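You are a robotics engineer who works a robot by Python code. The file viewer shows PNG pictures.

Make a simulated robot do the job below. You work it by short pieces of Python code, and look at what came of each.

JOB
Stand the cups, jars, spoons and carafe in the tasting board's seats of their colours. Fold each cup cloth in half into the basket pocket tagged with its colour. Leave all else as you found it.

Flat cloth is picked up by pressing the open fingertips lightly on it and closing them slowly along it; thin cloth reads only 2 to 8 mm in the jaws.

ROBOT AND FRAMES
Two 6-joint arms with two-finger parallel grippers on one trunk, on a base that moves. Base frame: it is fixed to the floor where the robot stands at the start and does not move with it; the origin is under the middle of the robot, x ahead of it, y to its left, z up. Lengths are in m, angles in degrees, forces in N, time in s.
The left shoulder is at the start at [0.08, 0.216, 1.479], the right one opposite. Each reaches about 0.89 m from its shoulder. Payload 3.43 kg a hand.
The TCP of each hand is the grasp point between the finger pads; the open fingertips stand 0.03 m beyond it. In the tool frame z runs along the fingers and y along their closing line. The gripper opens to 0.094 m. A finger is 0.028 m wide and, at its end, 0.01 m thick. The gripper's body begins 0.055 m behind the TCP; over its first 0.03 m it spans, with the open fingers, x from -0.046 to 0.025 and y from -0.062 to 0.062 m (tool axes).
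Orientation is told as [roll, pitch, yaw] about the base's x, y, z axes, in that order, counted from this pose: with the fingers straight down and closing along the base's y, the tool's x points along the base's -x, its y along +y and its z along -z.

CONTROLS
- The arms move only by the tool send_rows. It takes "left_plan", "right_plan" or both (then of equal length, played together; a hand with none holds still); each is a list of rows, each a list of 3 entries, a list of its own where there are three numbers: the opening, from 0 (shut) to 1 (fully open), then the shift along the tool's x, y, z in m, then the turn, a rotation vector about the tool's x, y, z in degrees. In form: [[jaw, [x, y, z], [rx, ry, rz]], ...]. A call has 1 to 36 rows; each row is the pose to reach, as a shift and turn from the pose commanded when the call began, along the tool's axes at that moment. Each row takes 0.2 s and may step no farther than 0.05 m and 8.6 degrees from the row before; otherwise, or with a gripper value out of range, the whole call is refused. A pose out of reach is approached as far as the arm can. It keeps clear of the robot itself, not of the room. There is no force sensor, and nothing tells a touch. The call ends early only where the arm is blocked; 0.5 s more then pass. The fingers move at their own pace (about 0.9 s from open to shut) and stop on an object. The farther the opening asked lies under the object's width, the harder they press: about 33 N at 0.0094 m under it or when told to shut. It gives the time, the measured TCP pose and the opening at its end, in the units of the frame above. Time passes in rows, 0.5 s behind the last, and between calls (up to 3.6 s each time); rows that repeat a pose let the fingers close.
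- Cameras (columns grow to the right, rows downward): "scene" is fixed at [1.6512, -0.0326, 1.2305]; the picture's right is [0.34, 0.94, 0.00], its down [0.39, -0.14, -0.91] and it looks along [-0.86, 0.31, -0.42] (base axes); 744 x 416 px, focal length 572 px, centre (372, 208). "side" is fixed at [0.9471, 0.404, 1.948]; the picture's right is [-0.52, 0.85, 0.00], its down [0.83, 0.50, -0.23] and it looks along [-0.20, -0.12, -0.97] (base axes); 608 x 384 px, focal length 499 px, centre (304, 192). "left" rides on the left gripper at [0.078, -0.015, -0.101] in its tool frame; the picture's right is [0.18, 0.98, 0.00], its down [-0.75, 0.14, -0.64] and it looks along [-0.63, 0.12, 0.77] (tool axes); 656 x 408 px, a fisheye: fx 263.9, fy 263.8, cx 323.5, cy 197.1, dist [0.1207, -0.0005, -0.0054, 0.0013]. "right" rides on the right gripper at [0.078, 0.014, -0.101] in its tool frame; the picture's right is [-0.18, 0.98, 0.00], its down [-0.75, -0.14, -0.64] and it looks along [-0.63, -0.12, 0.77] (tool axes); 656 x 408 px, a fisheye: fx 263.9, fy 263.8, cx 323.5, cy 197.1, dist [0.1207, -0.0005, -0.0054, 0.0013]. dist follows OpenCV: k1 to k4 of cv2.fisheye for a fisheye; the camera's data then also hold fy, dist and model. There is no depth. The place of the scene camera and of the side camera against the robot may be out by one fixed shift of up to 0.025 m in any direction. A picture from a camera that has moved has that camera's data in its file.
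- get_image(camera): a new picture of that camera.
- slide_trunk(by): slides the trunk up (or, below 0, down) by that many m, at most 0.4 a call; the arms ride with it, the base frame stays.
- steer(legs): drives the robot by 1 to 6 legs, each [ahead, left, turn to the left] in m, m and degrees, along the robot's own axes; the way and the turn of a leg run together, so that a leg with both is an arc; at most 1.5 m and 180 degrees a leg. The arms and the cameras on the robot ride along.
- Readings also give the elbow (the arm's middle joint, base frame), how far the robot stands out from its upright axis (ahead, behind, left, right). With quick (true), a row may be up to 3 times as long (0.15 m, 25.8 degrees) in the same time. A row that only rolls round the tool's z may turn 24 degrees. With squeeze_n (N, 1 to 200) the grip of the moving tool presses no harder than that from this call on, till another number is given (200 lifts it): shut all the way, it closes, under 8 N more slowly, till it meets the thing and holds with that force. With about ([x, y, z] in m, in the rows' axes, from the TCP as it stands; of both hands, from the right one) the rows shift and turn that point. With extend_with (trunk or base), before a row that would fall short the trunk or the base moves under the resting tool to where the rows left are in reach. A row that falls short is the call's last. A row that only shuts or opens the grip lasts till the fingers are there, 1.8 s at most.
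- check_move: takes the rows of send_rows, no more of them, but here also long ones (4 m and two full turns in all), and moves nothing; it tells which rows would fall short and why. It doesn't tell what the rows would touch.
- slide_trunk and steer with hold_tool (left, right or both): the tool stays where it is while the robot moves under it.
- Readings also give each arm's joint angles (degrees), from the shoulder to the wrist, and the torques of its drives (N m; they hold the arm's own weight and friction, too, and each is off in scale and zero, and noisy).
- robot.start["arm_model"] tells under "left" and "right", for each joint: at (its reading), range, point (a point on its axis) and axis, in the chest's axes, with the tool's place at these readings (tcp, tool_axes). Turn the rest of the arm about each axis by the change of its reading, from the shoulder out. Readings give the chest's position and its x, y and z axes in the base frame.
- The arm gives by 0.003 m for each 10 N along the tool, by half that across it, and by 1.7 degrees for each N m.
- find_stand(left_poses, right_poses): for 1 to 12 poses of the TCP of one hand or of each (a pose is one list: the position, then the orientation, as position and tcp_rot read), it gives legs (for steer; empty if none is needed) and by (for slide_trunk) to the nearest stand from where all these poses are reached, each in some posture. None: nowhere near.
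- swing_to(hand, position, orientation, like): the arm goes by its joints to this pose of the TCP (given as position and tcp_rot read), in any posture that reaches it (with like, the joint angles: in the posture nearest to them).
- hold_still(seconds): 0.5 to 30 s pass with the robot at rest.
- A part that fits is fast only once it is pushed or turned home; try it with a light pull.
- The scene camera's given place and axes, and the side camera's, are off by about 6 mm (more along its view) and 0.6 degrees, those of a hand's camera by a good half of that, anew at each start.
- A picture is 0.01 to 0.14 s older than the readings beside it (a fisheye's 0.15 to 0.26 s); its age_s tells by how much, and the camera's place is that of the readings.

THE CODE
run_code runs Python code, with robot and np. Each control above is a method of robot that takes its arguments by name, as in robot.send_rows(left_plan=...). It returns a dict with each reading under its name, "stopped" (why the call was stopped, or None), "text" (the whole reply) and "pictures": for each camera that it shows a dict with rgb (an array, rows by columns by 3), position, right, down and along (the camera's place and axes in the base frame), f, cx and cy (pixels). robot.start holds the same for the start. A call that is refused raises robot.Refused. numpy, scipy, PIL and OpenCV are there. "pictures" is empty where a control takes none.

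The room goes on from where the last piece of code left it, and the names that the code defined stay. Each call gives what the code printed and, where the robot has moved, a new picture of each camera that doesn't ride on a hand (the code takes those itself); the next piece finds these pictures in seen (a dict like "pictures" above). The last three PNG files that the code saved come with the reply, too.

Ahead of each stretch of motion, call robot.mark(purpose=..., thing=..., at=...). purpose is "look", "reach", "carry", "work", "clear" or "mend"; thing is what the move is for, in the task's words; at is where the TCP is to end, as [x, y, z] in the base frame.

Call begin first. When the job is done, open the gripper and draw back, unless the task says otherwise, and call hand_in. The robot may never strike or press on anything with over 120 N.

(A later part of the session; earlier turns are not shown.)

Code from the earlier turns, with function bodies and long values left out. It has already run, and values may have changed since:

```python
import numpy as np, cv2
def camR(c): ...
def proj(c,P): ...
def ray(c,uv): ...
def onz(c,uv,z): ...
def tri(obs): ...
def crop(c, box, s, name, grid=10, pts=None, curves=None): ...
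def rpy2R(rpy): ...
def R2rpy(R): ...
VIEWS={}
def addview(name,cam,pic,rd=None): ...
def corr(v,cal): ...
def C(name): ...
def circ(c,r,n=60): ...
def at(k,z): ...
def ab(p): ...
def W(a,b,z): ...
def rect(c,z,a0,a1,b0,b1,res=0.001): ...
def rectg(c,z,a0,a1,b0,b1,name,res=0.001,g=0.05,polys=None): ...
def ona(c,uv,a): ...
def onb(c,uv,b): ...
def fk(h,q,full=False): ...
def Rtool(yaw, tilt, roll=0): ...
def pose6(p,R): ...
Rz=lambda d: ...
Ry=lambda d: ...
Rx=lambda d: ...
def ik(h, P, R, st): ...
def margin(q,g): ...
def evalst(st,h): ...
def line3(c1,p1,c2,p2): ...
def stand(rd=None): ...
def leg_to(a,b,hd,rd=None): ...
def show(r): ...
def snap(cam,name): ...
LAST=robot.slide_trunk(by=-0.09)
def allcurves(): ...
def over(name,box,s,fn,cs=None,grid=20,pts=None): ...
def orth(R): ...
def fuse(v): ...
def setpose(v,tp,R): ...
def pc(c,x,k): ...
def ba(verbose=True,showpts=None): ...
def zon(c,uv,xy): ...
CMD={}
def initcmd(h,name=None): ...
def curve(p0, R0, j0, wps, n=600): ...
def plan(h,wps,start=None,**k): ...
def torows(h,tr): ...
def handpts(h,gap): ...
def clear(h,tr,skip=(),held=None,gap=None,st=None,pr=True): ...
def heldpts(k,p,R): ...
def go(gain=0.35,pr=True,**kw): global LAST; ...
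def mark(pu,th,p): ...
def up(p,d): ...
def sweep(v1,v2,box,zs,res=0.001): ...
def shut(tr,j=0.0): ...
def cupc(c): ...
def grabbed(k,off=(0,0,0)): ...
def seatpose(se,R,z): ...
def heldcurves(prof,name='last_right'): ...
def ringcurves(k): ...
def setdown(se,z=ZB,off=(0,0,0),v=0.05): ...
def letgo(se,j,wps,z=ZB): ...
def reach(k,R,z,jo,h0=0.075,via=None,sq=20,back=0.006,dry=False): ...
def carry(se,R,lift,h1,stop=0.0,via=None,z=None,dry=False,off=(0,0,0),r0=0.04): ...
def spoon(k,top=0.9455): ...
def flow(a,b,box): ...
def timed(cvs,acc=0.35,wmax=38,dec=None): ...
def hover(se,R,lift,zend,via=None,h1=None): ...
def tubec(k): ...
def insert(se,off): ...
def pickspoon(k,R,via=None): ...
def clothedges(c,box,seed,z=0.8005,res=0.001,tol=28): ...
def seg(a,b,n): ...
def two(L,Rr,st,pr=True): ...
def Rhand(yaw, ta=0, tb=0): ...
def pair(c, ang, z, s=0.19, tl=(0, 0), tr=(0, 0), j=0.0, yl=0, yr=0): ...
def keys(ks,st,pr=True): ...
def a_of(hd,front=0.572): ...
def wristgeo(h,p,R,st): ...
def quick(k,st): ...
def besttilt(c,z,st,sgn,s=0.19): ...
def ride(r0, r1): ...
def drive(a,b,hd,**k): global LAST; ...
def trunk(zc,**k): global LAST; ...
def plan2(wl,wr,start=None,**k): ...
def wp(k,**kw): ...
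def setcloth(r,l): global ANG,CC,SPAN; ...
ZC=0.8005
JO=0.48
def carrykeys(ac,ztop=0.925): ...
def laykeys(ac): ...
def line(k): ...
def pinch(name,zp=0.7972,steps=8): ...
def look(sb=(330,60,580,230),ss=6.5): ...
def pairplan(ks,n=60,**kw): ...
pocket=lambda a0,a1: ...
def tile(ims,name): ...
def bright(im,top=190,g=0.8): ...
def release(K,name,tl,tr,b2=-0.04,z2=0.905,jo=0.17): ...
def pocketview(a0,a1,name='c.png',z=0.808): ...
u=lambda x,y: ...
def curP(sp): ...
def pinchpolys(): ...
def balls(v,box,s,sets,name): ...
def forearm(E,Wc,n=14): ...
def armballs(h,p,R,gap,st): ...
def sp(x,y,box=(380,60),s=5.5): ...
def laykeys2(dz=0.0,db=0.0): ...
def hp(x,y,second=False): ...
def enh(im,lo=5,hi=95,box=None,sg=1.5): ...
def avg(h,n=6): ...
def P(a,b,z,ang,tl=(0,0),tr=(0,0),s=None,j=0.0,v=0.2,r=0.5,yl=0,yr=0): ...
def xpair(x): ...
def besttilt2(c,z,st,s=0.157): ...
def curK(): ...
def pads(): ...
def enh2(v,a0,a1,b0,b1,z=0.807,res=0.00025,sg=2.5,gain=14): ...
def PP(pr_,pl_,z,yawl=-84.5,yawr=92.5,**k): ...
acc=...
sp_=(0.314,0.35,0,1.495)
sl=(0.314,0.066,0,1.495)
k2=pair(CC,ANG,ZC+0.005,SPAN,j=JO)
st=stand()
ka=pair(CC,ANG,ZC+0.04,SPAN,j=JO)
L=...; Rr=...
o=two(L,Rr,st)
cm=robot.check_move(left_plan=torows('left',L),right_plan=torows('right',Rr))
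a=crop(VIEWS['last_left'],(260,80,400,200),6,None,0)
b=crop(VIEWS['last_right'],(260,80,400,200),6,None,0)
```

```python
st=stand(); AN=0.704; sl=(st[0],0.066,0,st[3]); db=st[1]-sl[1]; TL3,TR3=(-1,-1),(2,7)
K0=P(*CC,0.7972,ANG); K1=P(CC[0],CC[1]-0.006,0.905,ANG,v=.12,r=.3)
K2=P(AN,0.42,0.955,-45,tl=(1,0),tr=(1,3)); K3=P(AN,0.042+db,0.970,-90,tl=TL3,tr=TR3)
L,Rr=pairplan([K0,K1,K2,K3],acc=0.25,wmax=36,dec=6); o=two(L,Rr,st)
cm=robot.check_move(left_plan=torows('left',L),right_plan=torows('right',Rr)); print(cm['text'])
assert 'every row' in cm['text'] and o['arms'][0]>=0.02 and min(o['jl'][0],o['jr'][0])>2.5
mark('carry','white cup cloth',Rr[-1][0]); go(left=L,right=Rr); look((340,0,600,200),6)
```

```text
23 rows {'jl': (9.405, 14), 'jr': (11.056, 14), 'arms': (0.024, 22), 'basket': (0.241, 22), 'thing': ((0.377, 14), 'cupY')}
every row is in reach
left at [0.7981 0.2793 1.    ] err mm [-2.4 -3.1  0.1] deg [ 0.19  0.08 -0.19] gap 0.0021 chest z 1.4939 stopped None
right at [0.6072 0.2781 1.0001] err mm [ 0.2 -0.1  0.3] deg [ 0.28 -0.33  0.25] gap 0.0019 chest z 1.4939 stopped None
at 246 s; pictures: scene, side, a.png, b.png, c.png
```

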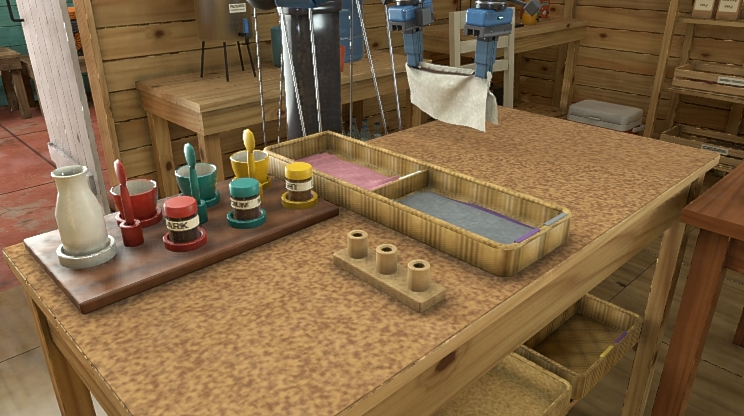

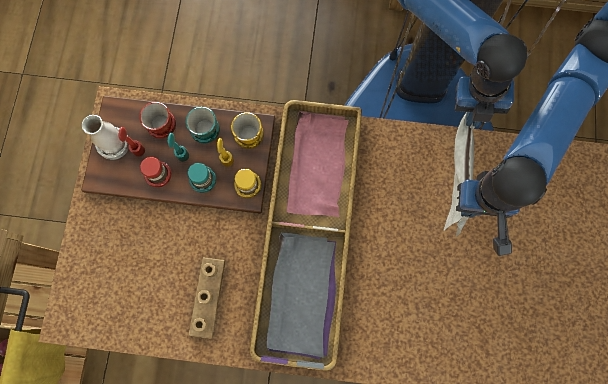

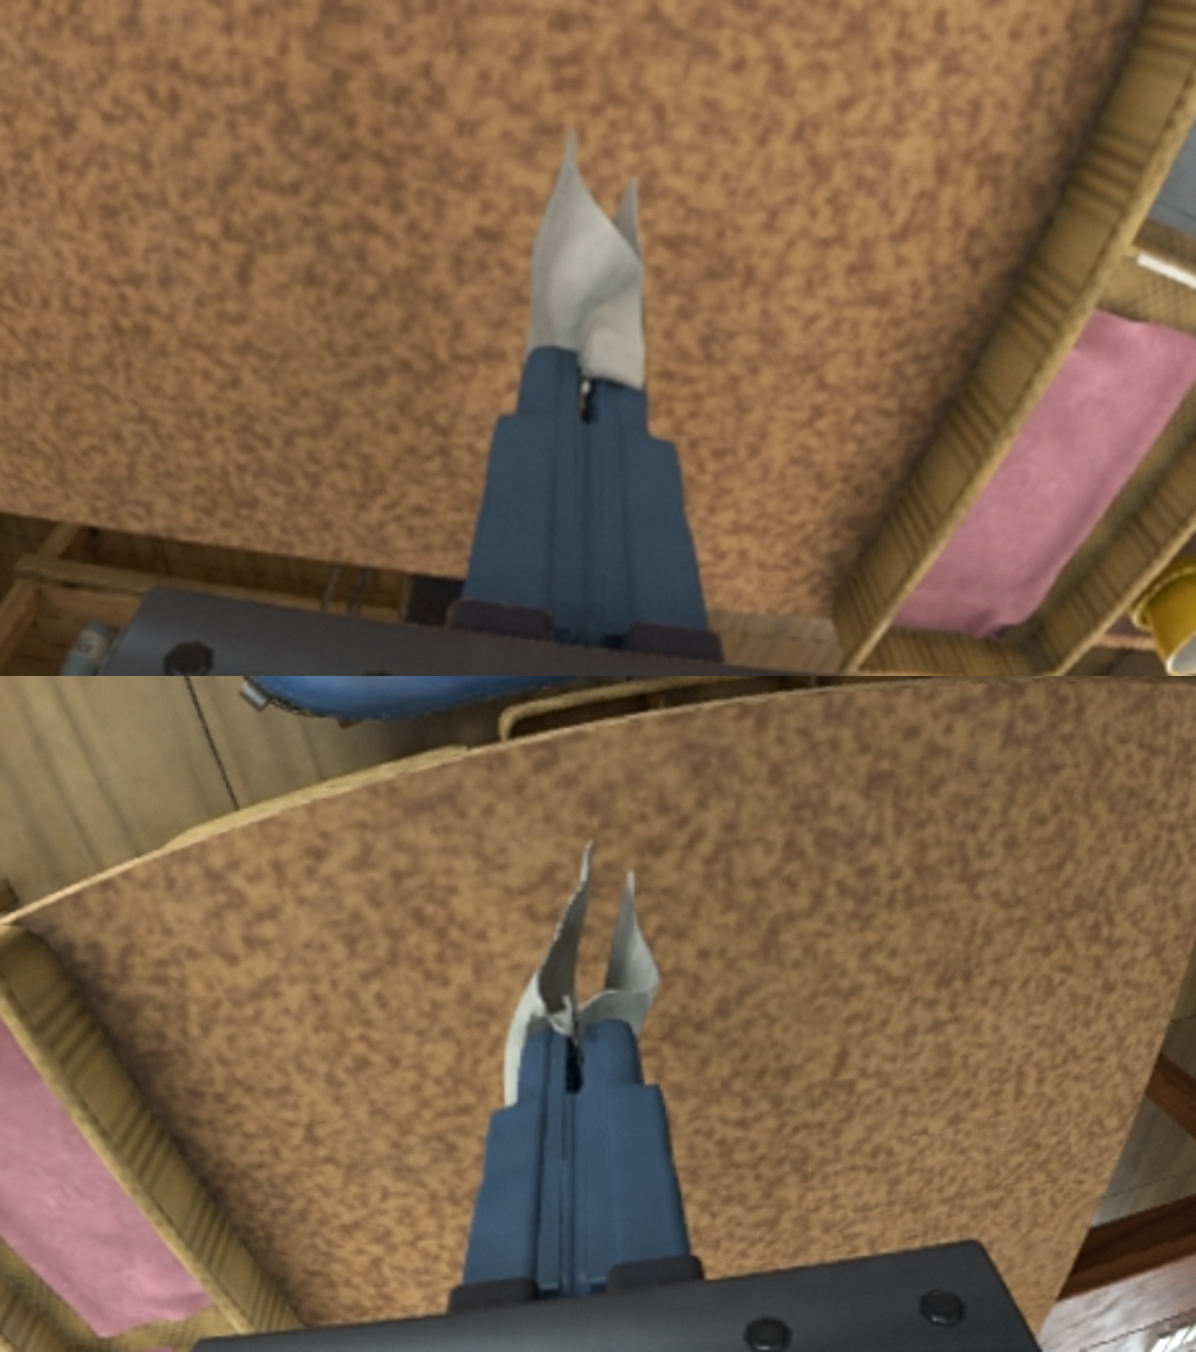

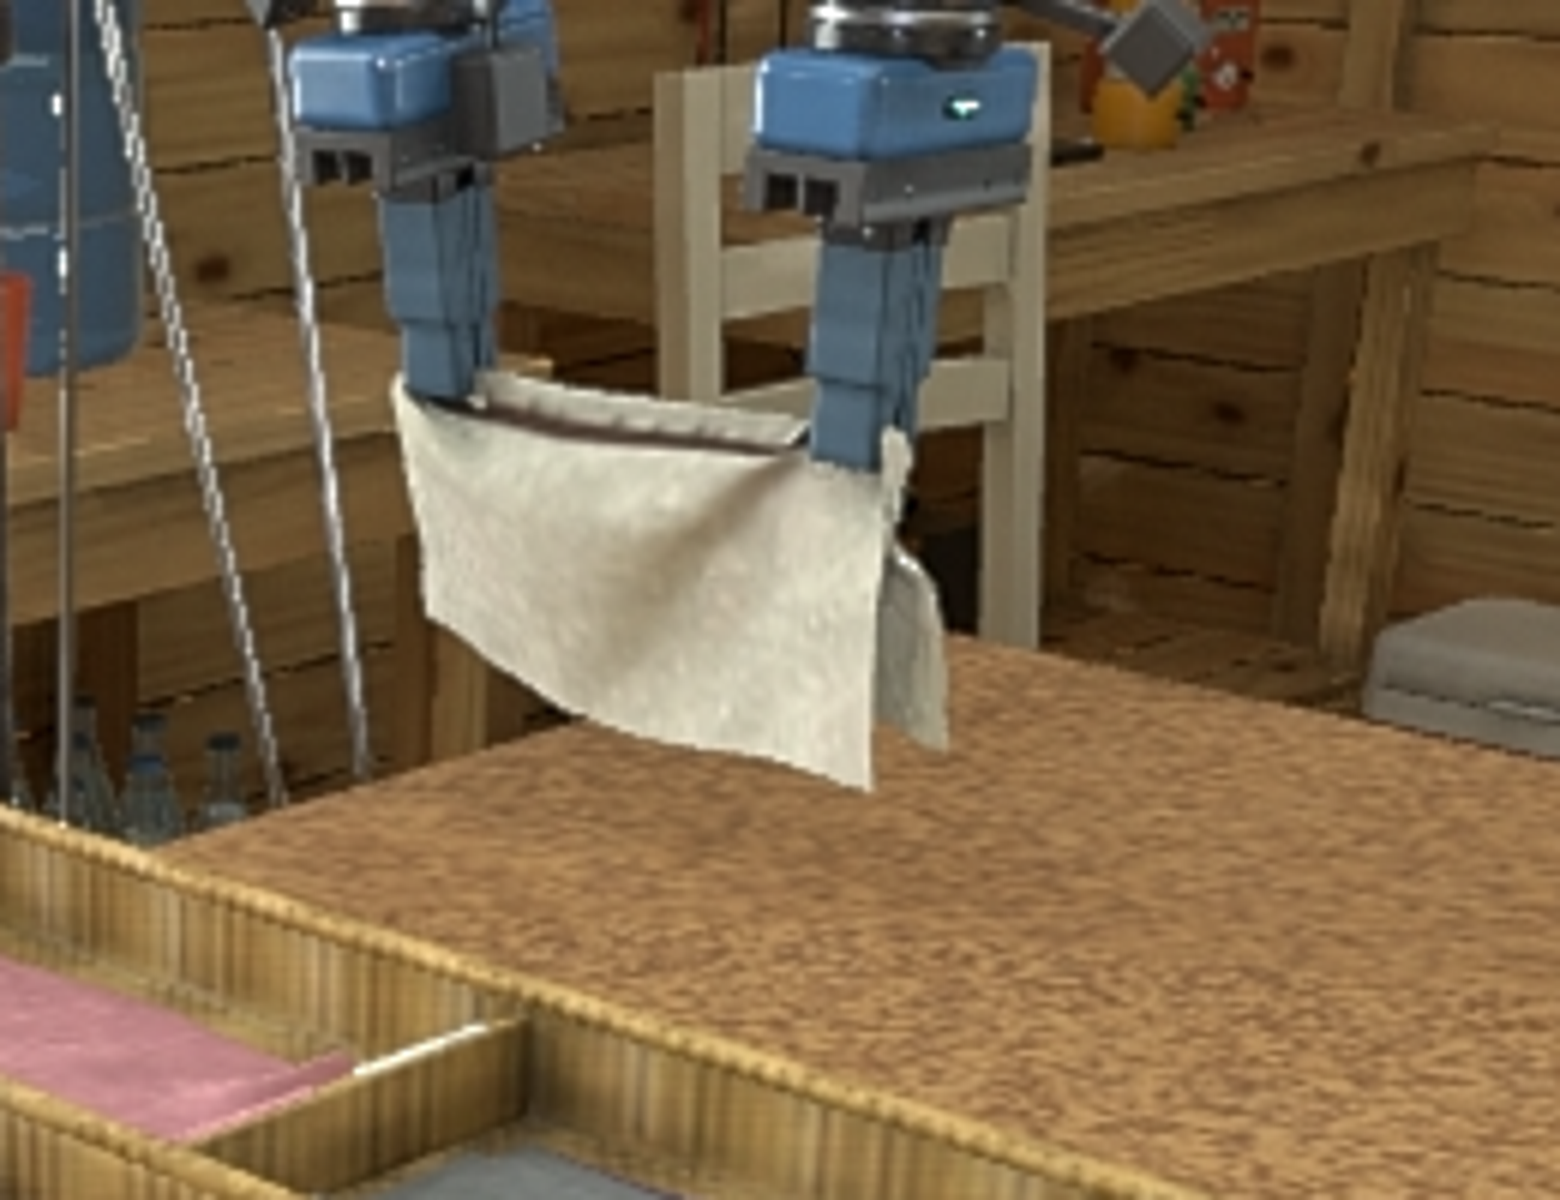

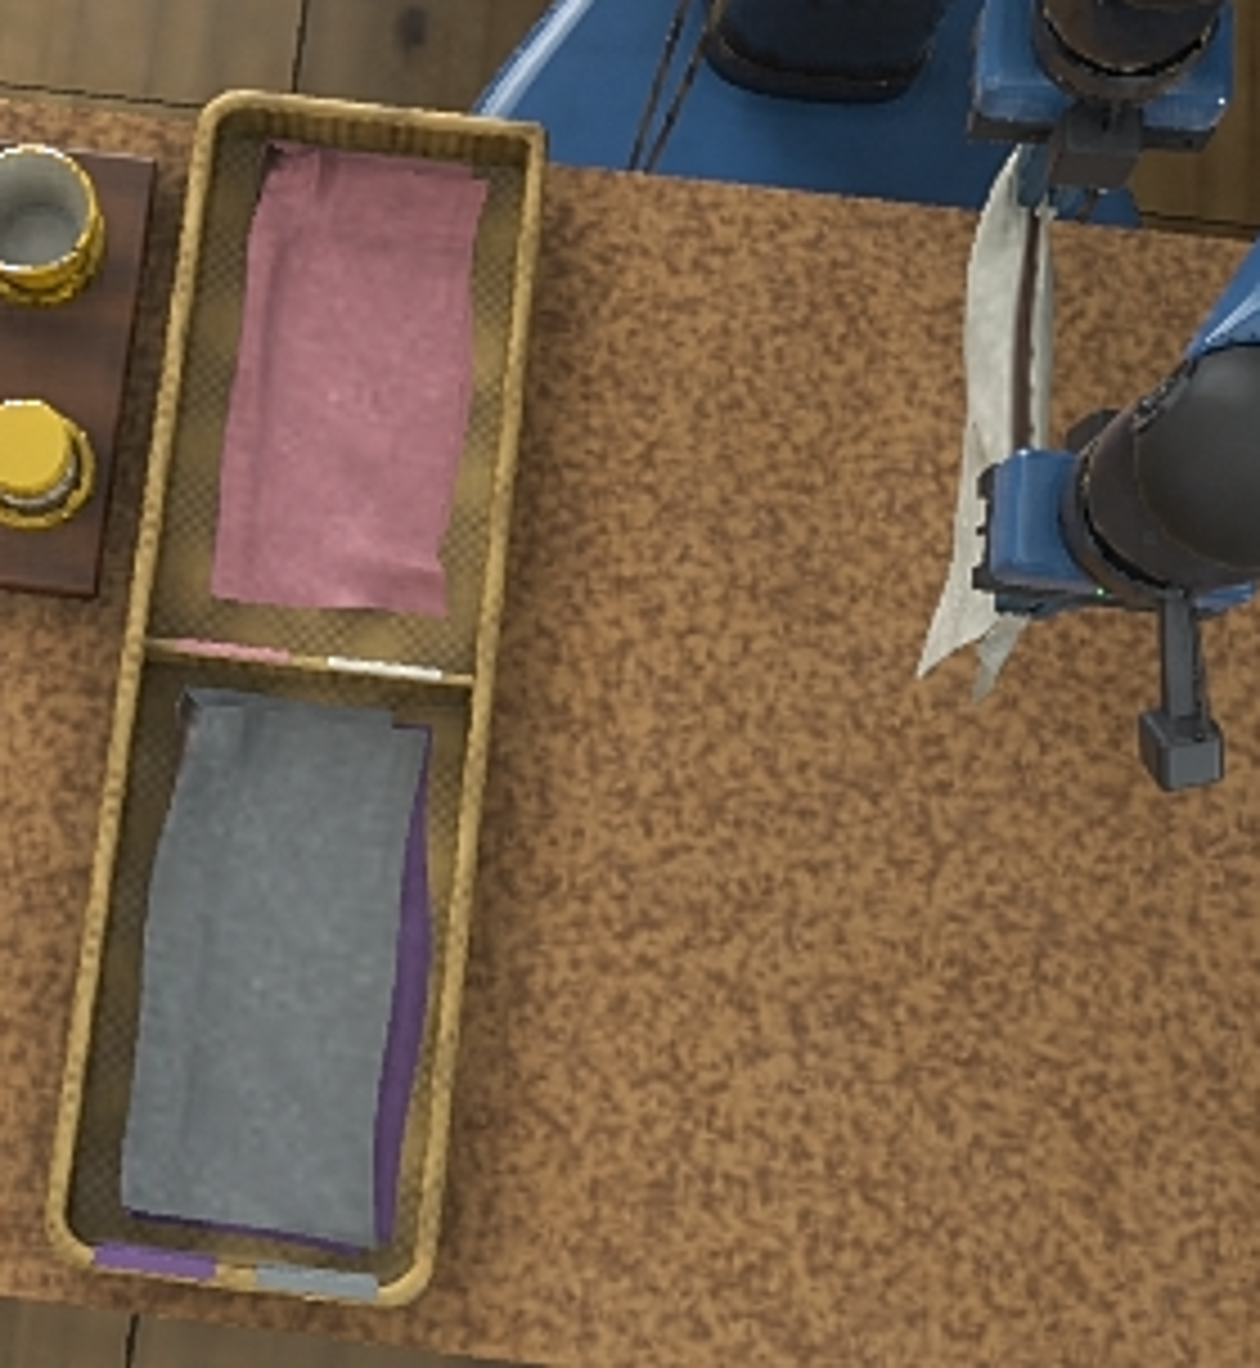

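```python
def s_(x,y): return sp(x,y,(340,0),6)
def d_(x,y): return sp(x,y,(240,80),4.5)
pts=dict(far_bottom=[('s',s_(871,792)),('last_left',hp(634,177)),('sd',d_(918,680))],far_top=[('s',s_(946,751)),('last_left',hp(573,128)),('sd',d_(976,702))],near_bottom=[('s',s_(428,617)),('last_right',hp(591,842,True))])
for k,ob in pts.items():
    o=tri([(C(v),uv) for v,uv in ob]); print(k,ab(o[0]).round(4),o[1])
print([ab(onz(C('last_right'),hp(631,871,True),z)).round(4) for z in(0.86,0.87,0.88)])
print([ab(onb(C('s'),s_(600,722),b)).round(3) for b in(0.26,0.27,0.28)])
```

```text
far_bottom [0.8242 0.2647 0.8623] [[-0.2, -0.3], [-1.1, -1.3], [-0.5, -0.2]]
far_top [0.8364 0.2886 0.875 ] [[-0.6, -0.4], [-2.7, 0.7], [-0.8, 1.0]]
near_bottom [0.5816 0.3018 0.8733] [[0.3, -0.1], [-0.8, -0.5]]
[array([[0.5986, 0.3158, 0.86  ]]), array([[0.5955, 0.3143, 0.87  ]]), array([[0.5924, 0.3128, 0.88  ]])]
[array([[0.706, 0.26 , 0.863]]), array([[0.698, 0.27 , 0.86 ]]), array([[0.69 , 0.28 , 0.856]])]
at 246 s; pictures: none, as the robot has not moved
```

```python
st=stand(); mark('carry','white cup cloth',W(0.605,0.04,0.96)); trunk(1.454); drive(0.3095,0.068,0)
for h in('left','right'): print(h,ab(CMD[h][0]+0.03*CMD[h][1][:,2]).round(4))
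look((260,30,480,220),7)
```

```text
stand [ 0.3118  0.3063 -0.0212  1.4552] None
leg [-0.002 -0.238  0.021] t 2.5999999999999943 stand [ 0.3112  0.0664 -0.0084  1.4551] None
left [0.795  0.0412 0.9293]
right [0.6061 0.0434 0.9283]
at 250 s; pictures: scene, side, a.png, b.png, c.png
```

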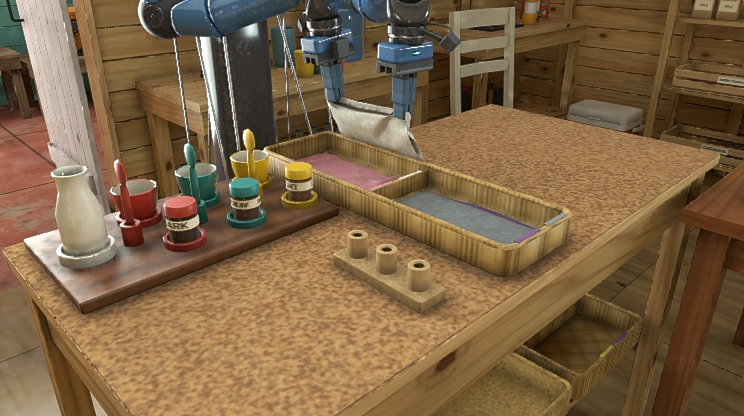

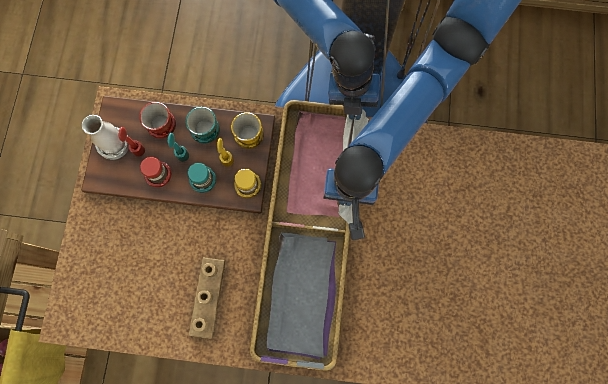

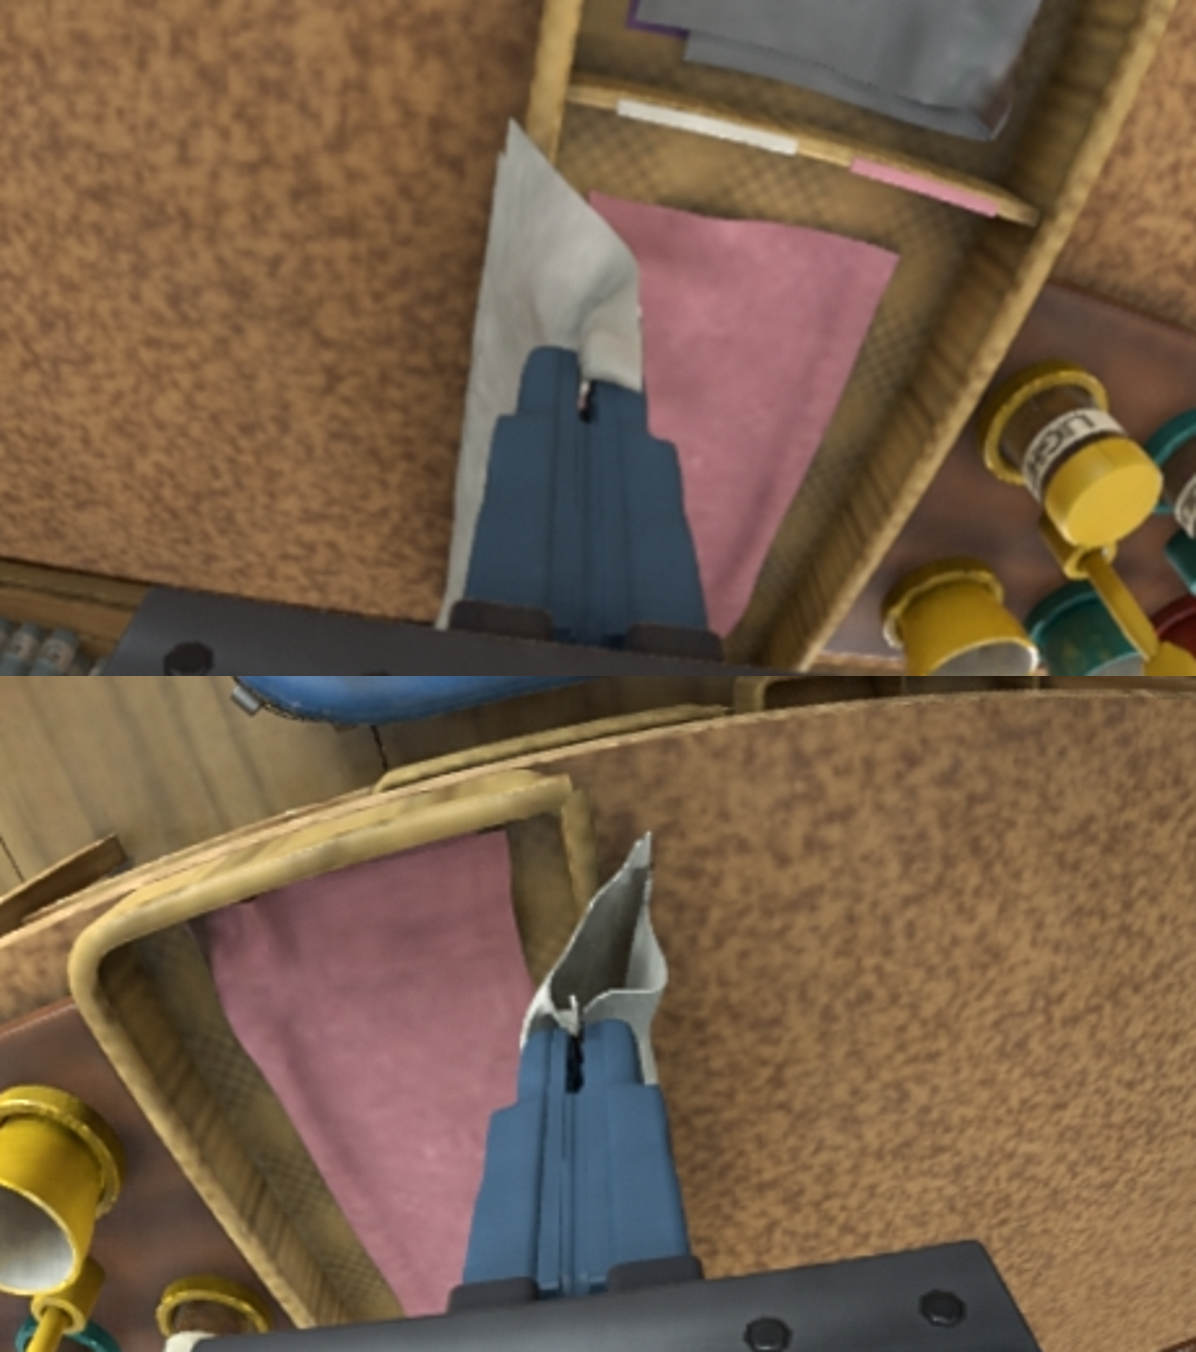

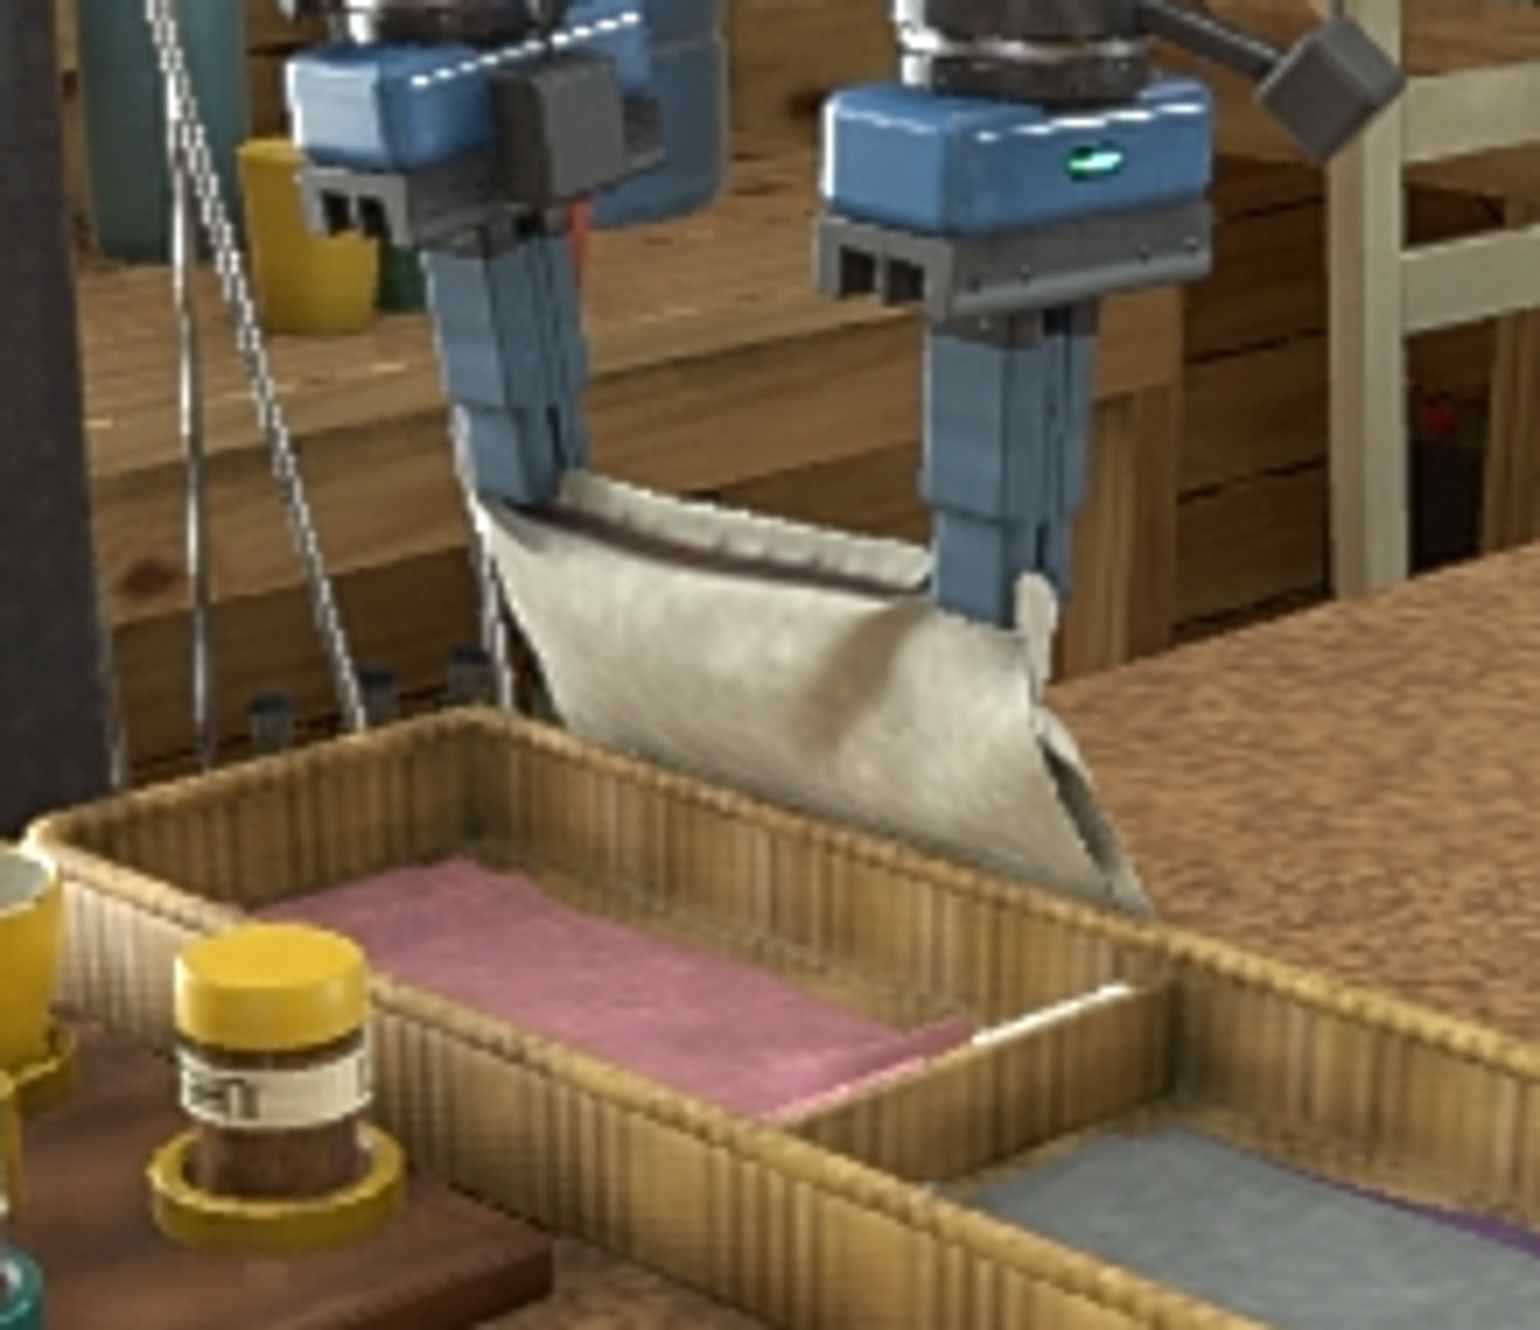

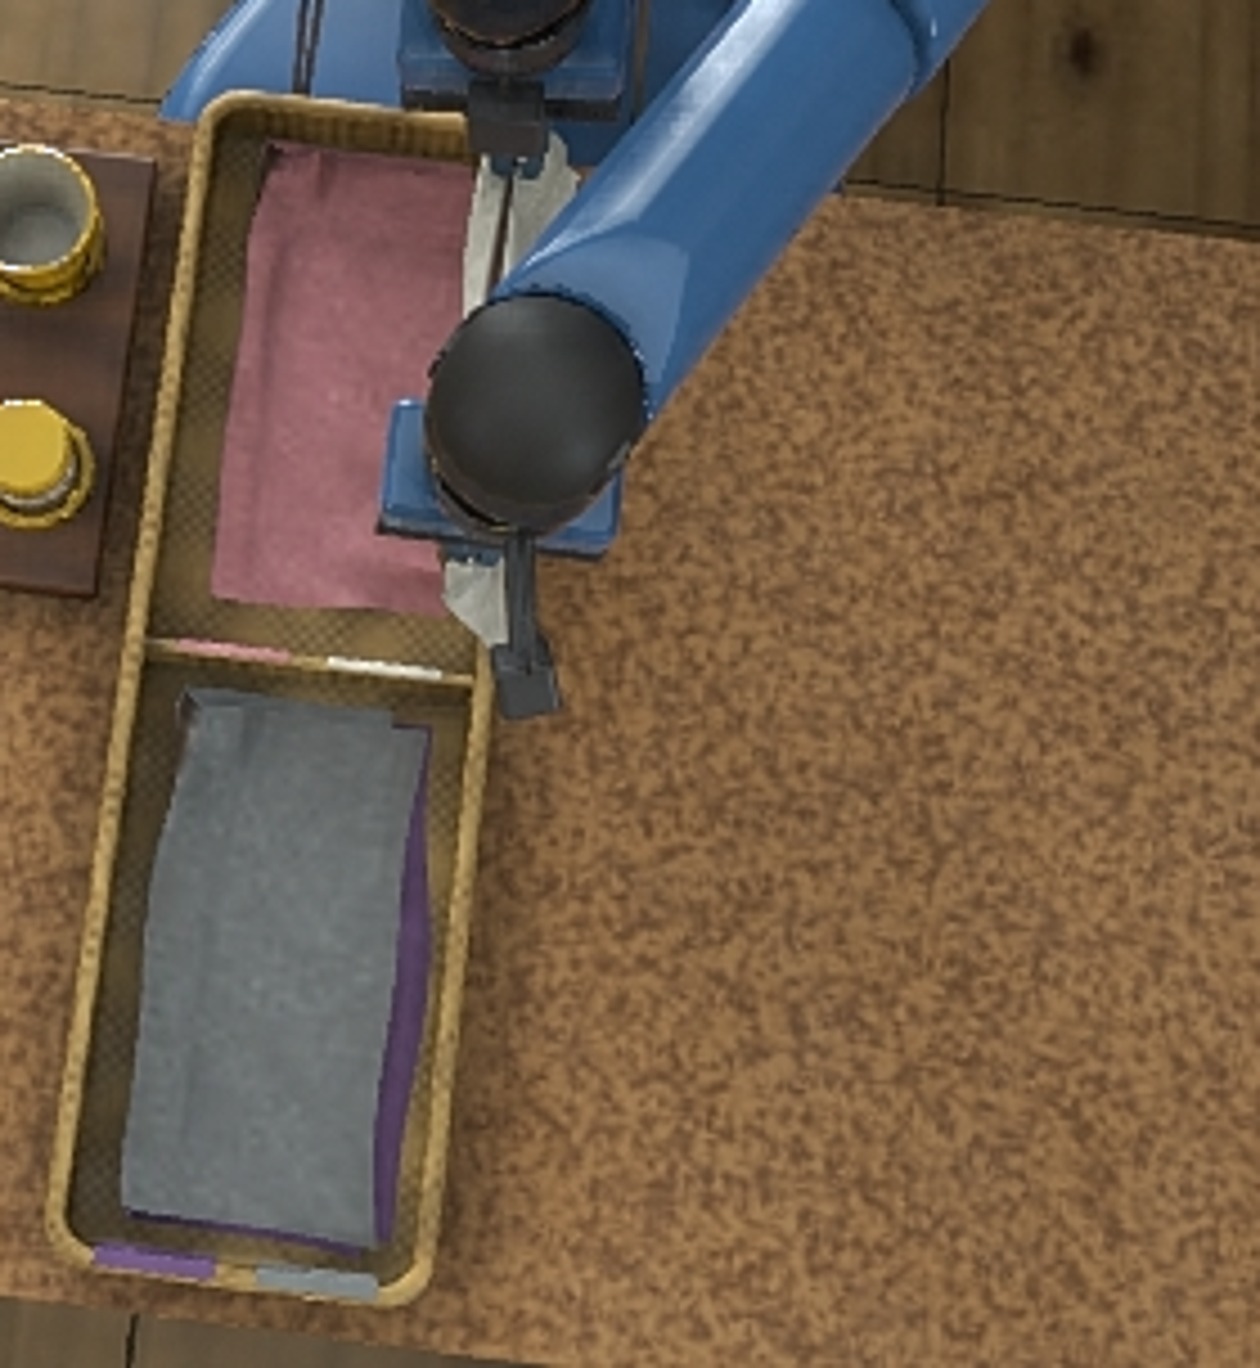

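```python
st=stand(); AN=0.7015
Ka=P(0.7005,0.0423,0.9288,-90.6,tl=TL3,tr=TR3,s=0.1895)
Ks=[P(AN,0.0,0.889,-90,tl=(0,-1),tr=(1,4),v=.07,r=.4),P(AN,-0.060,0.829,-90,tl=(1.5,-1),tr=(0,3),v=.06)]
L,Rr=pairplan([Ka]+Ks,acc=0.2,dec=6); o=two(L,Rr,st)
cm=robot.check_move(left_plan=torows('left',L),right_plan=torows('right',Rr)); print(cm['text']); assert 'every row' in cm['text'] and o['thing'][0][0]>0.02 and o['arms'][0]>0.015
mark('carry','white cup cloth',Rr[-1][0]); go(left=L,right=Rr)
fuse(snap('left','last_left')); fuse(snap('right','last_right')); snap('side','sd'); snap('scene','s')
def pv(a0,a1,name,z): tile([rectg(C(v),z,a0,a1,-0.13,0.07,None,0.00035,0.02) for v in('last_right','last_left','sd')],name)
pv(0.55,0.86,'a.png',0.811)
tile([crop(VIEWS['last_left'],(200,70,400,230),4.5,None,0),crop(VIEWS['last_right'],(270,60,470,220),4.5,None,0)],'b.png')
crop(VIEWS['s'],(270,110,440,210),9,'c.png',0)
```

```text
14 rows {'jl': (12.319, 0), 'jr': (12.639, 0), 'arms': (0.026, 0), 'basket': (0.024, 9), 'thing': ((0.048, 13), 'jarY')}
every row is in reach
left at [ 0.7971 -0.0594  0.8599] err mm [0.3 0.  0.9] deg [-0.15  0.27  0.17] gap 0.0021 chest z 1.454 stopped None
right at [ 0.6065 -0.0609  0.8598] err mm [1.  0.7 0.8] deg [ 0.25 -0.41  0.19] gap 0.0019 chest z 1.454 stopped None
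at 253 s; pictures: scene, side, a.png, b.png, c.png
```

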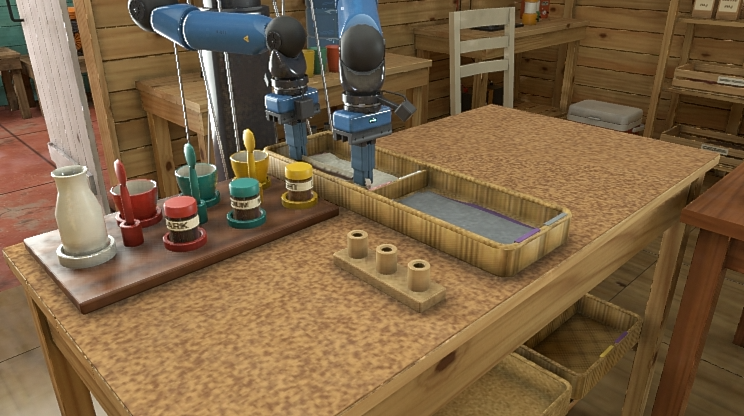

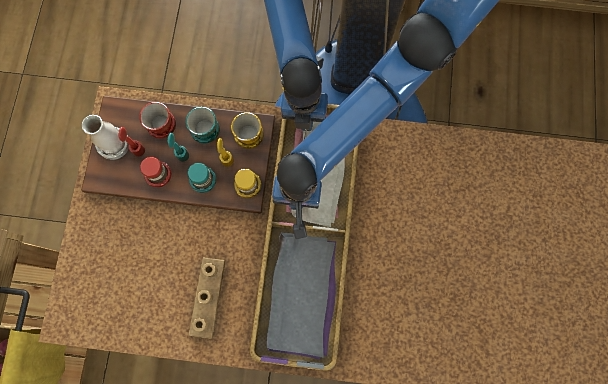

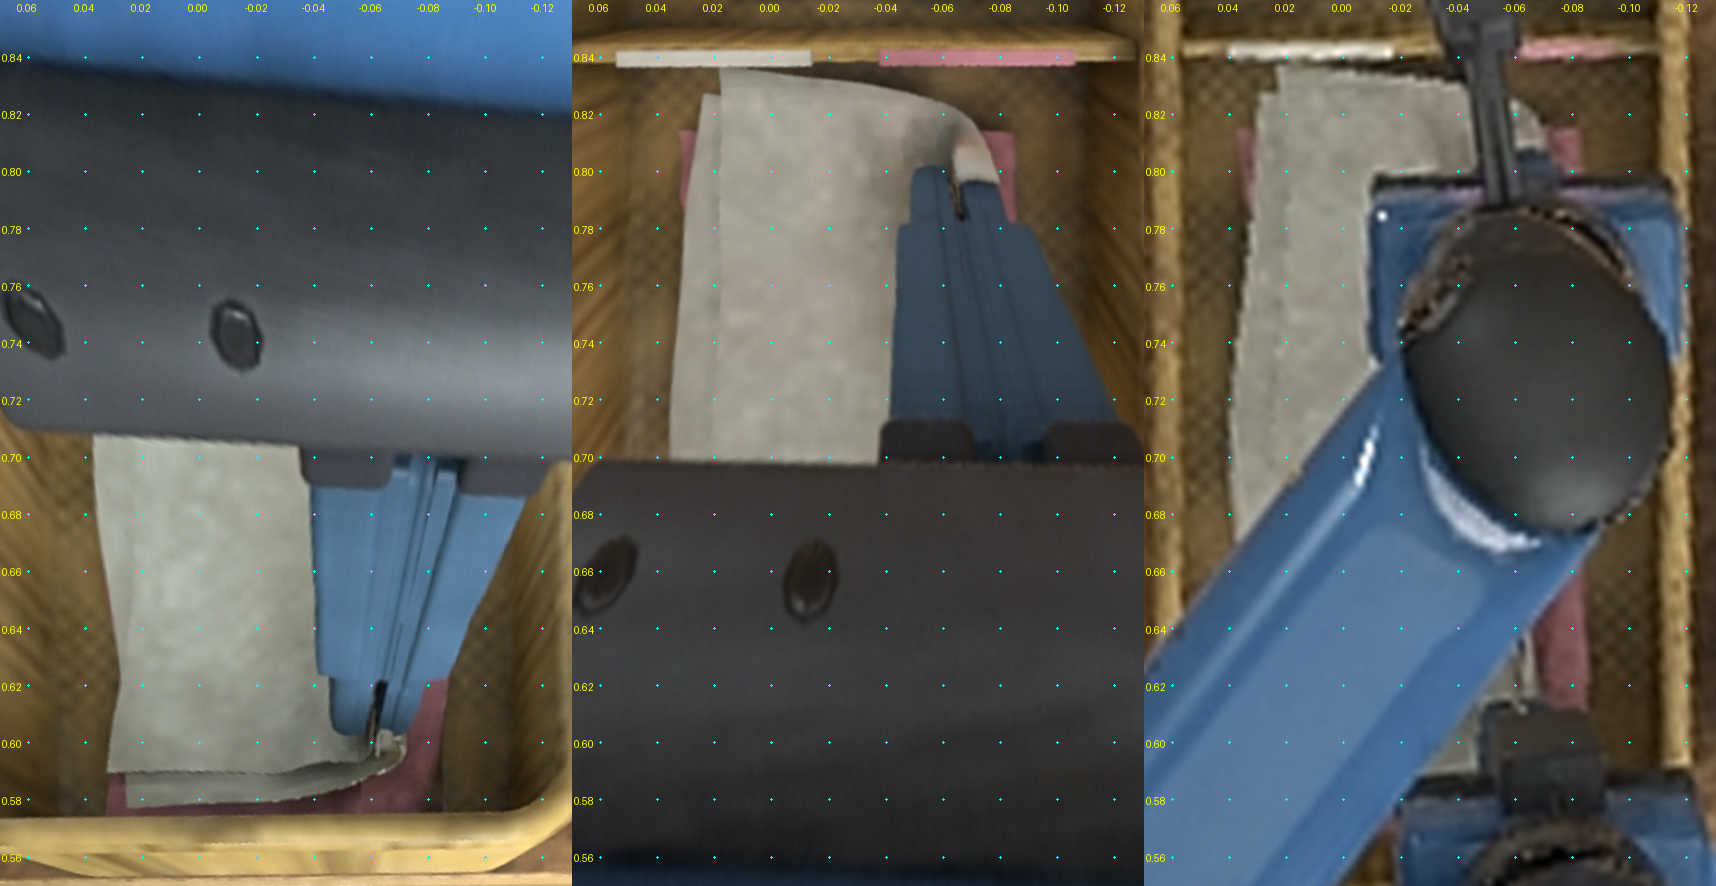

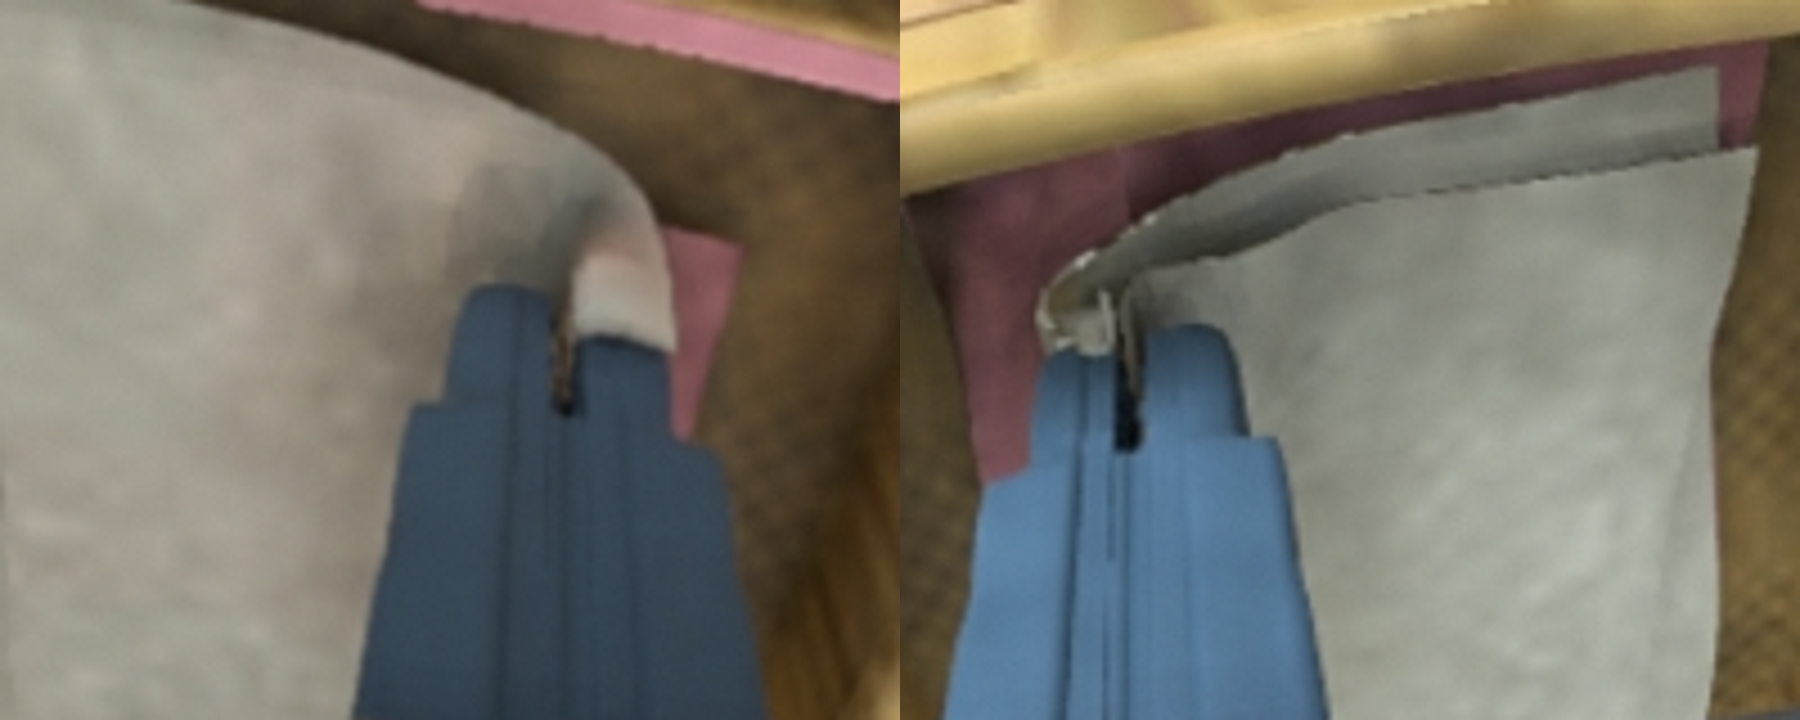

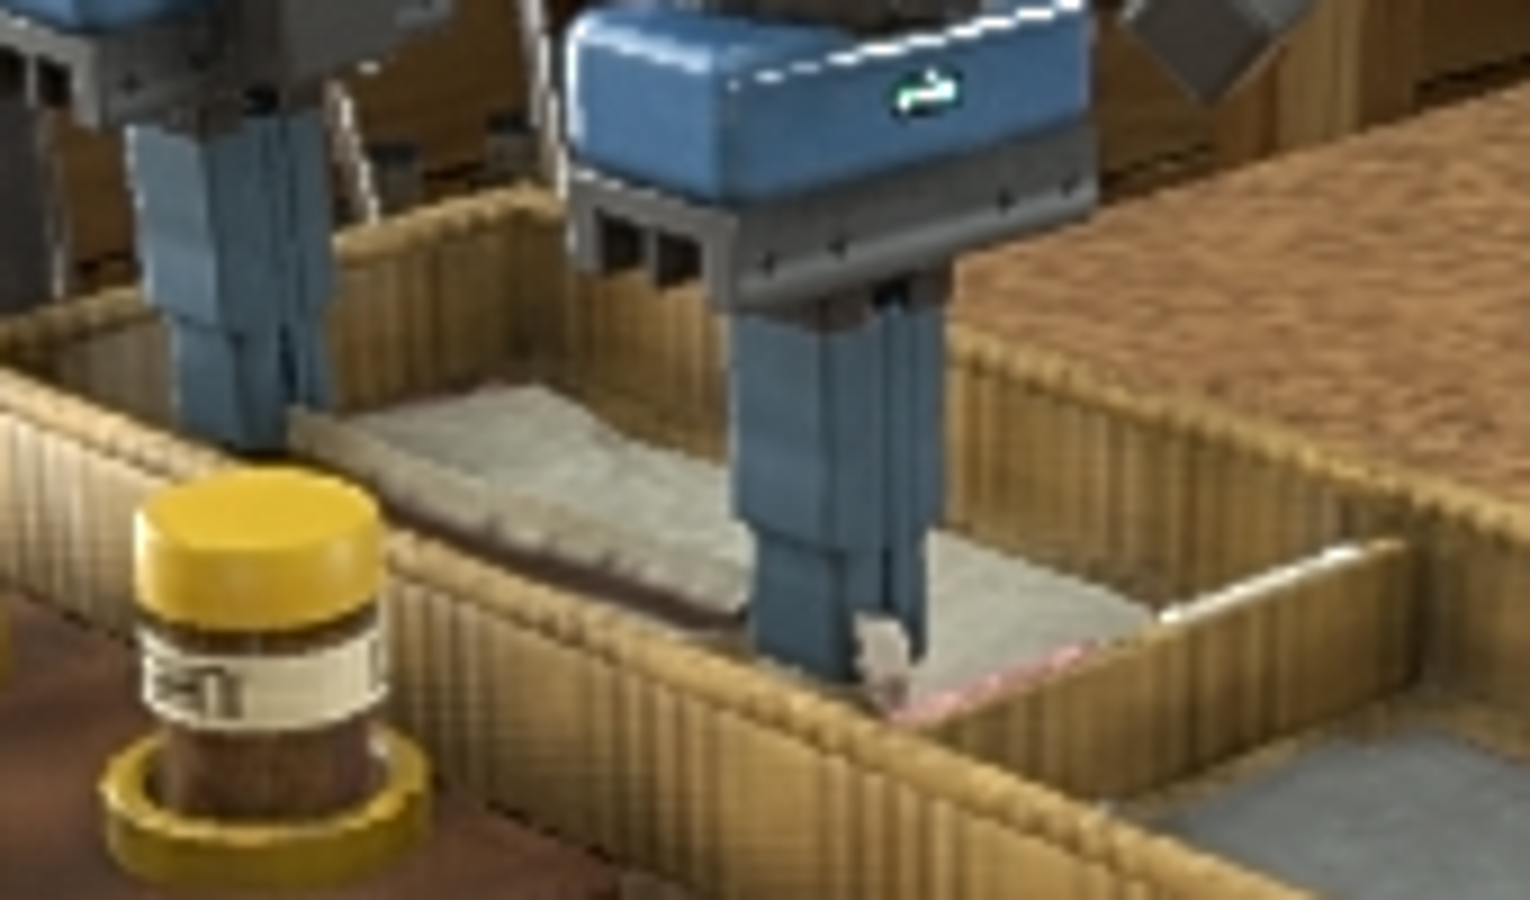

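```python
st=stand(); x=Ks[-1]['x']
Ko=P(*x[:4],tl=x[4:6],tr=x[6:8],j=0.2)
Kb=P(AN,-0.075,0.864,-90,tl=(1.5,-1),tr=(0,3),j=0.2,v=0.05,r=0.3)
Kc=P(AN+0.005,-0.055,0.925,-90,tl=(0,-1),tr=(1,4),j=0.4,v=0.15,s=0.2)
La,Ra=pairplan([Ko,Kb,Kc],acc=0.25)
k0=xpair(Ko['x']); kb=xpair(Kb['x']); kc=xpair(Kc['x'])
kl=(W(0.80,0.30,1.0),Rhand(-140,2,0),1.0); kr=(W(0.70,0.10,1.0),Rhand(25,6,5),1.0)
L,Rr=plan2([wp(kb[0],v=0.05,r=0.012),wp(kc[0],v=0.15,r=0.04),wp(kl,v=0.24)],[wp(kb[1],v=0.05,r=0.012),wp(kc[1],v=0.15,r=0.04),wp(kr,v=0.24)],start=k0,dec=7)
L=[(CMD['left'][0],CMD['left'][1],0.2)]+L; Rr=[(CMD['right'][0],CMD['right'][1],0.2)]+Rr
o=two(L,Rr,st)
cm=robot.check_move(left_plan=torows('left',L),right_plan=torows('right',Rr)); print(cm['text']); assert 'every row' in cm['text'] and o['thing'][0][0]>0.02 and o['basket'][0]>0.005 and o['arms'][0]>0.02
mark('clear','white cup cloth',Rr[-1][0]); go(left=L,right=Rr)
fuse(snap('left','last_left')); fuse(snap('right','last_right')); snap('side','sd'); snap('scene','s')
pv(0.55,0.86,'a.png',0.811)
crop(VIEWS['sd'],(60,80,400,384),4,'b.png',0)
crop(VIEWS['s'],(10,100,600,330),3,'c.png',0)
```

```text
19 rows {'jl': (1.811, 18), 'jr': (6.311, 13), 'arms': (0.052, 8), 'basket': (0.017, 3), 'thing': ((0.048, 0), 'jarY')}
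every row is in reach
left at [0.8016 0.3005 0.9996] err mm [ 1.6  0.5 -0.4] deg [-0.16 -0.27  0.05] gap 0.0917 chest z 1.454 stopped None
right at [0.7005 0.101  1.0006] err mm [0.5 1.  0.6] deg [ 0.04  0.15 -0.19] gap 0.0938 chest z 1.454 stopped None
at 258 s; pictures: scene, side, a.png, b.png, c.png
```

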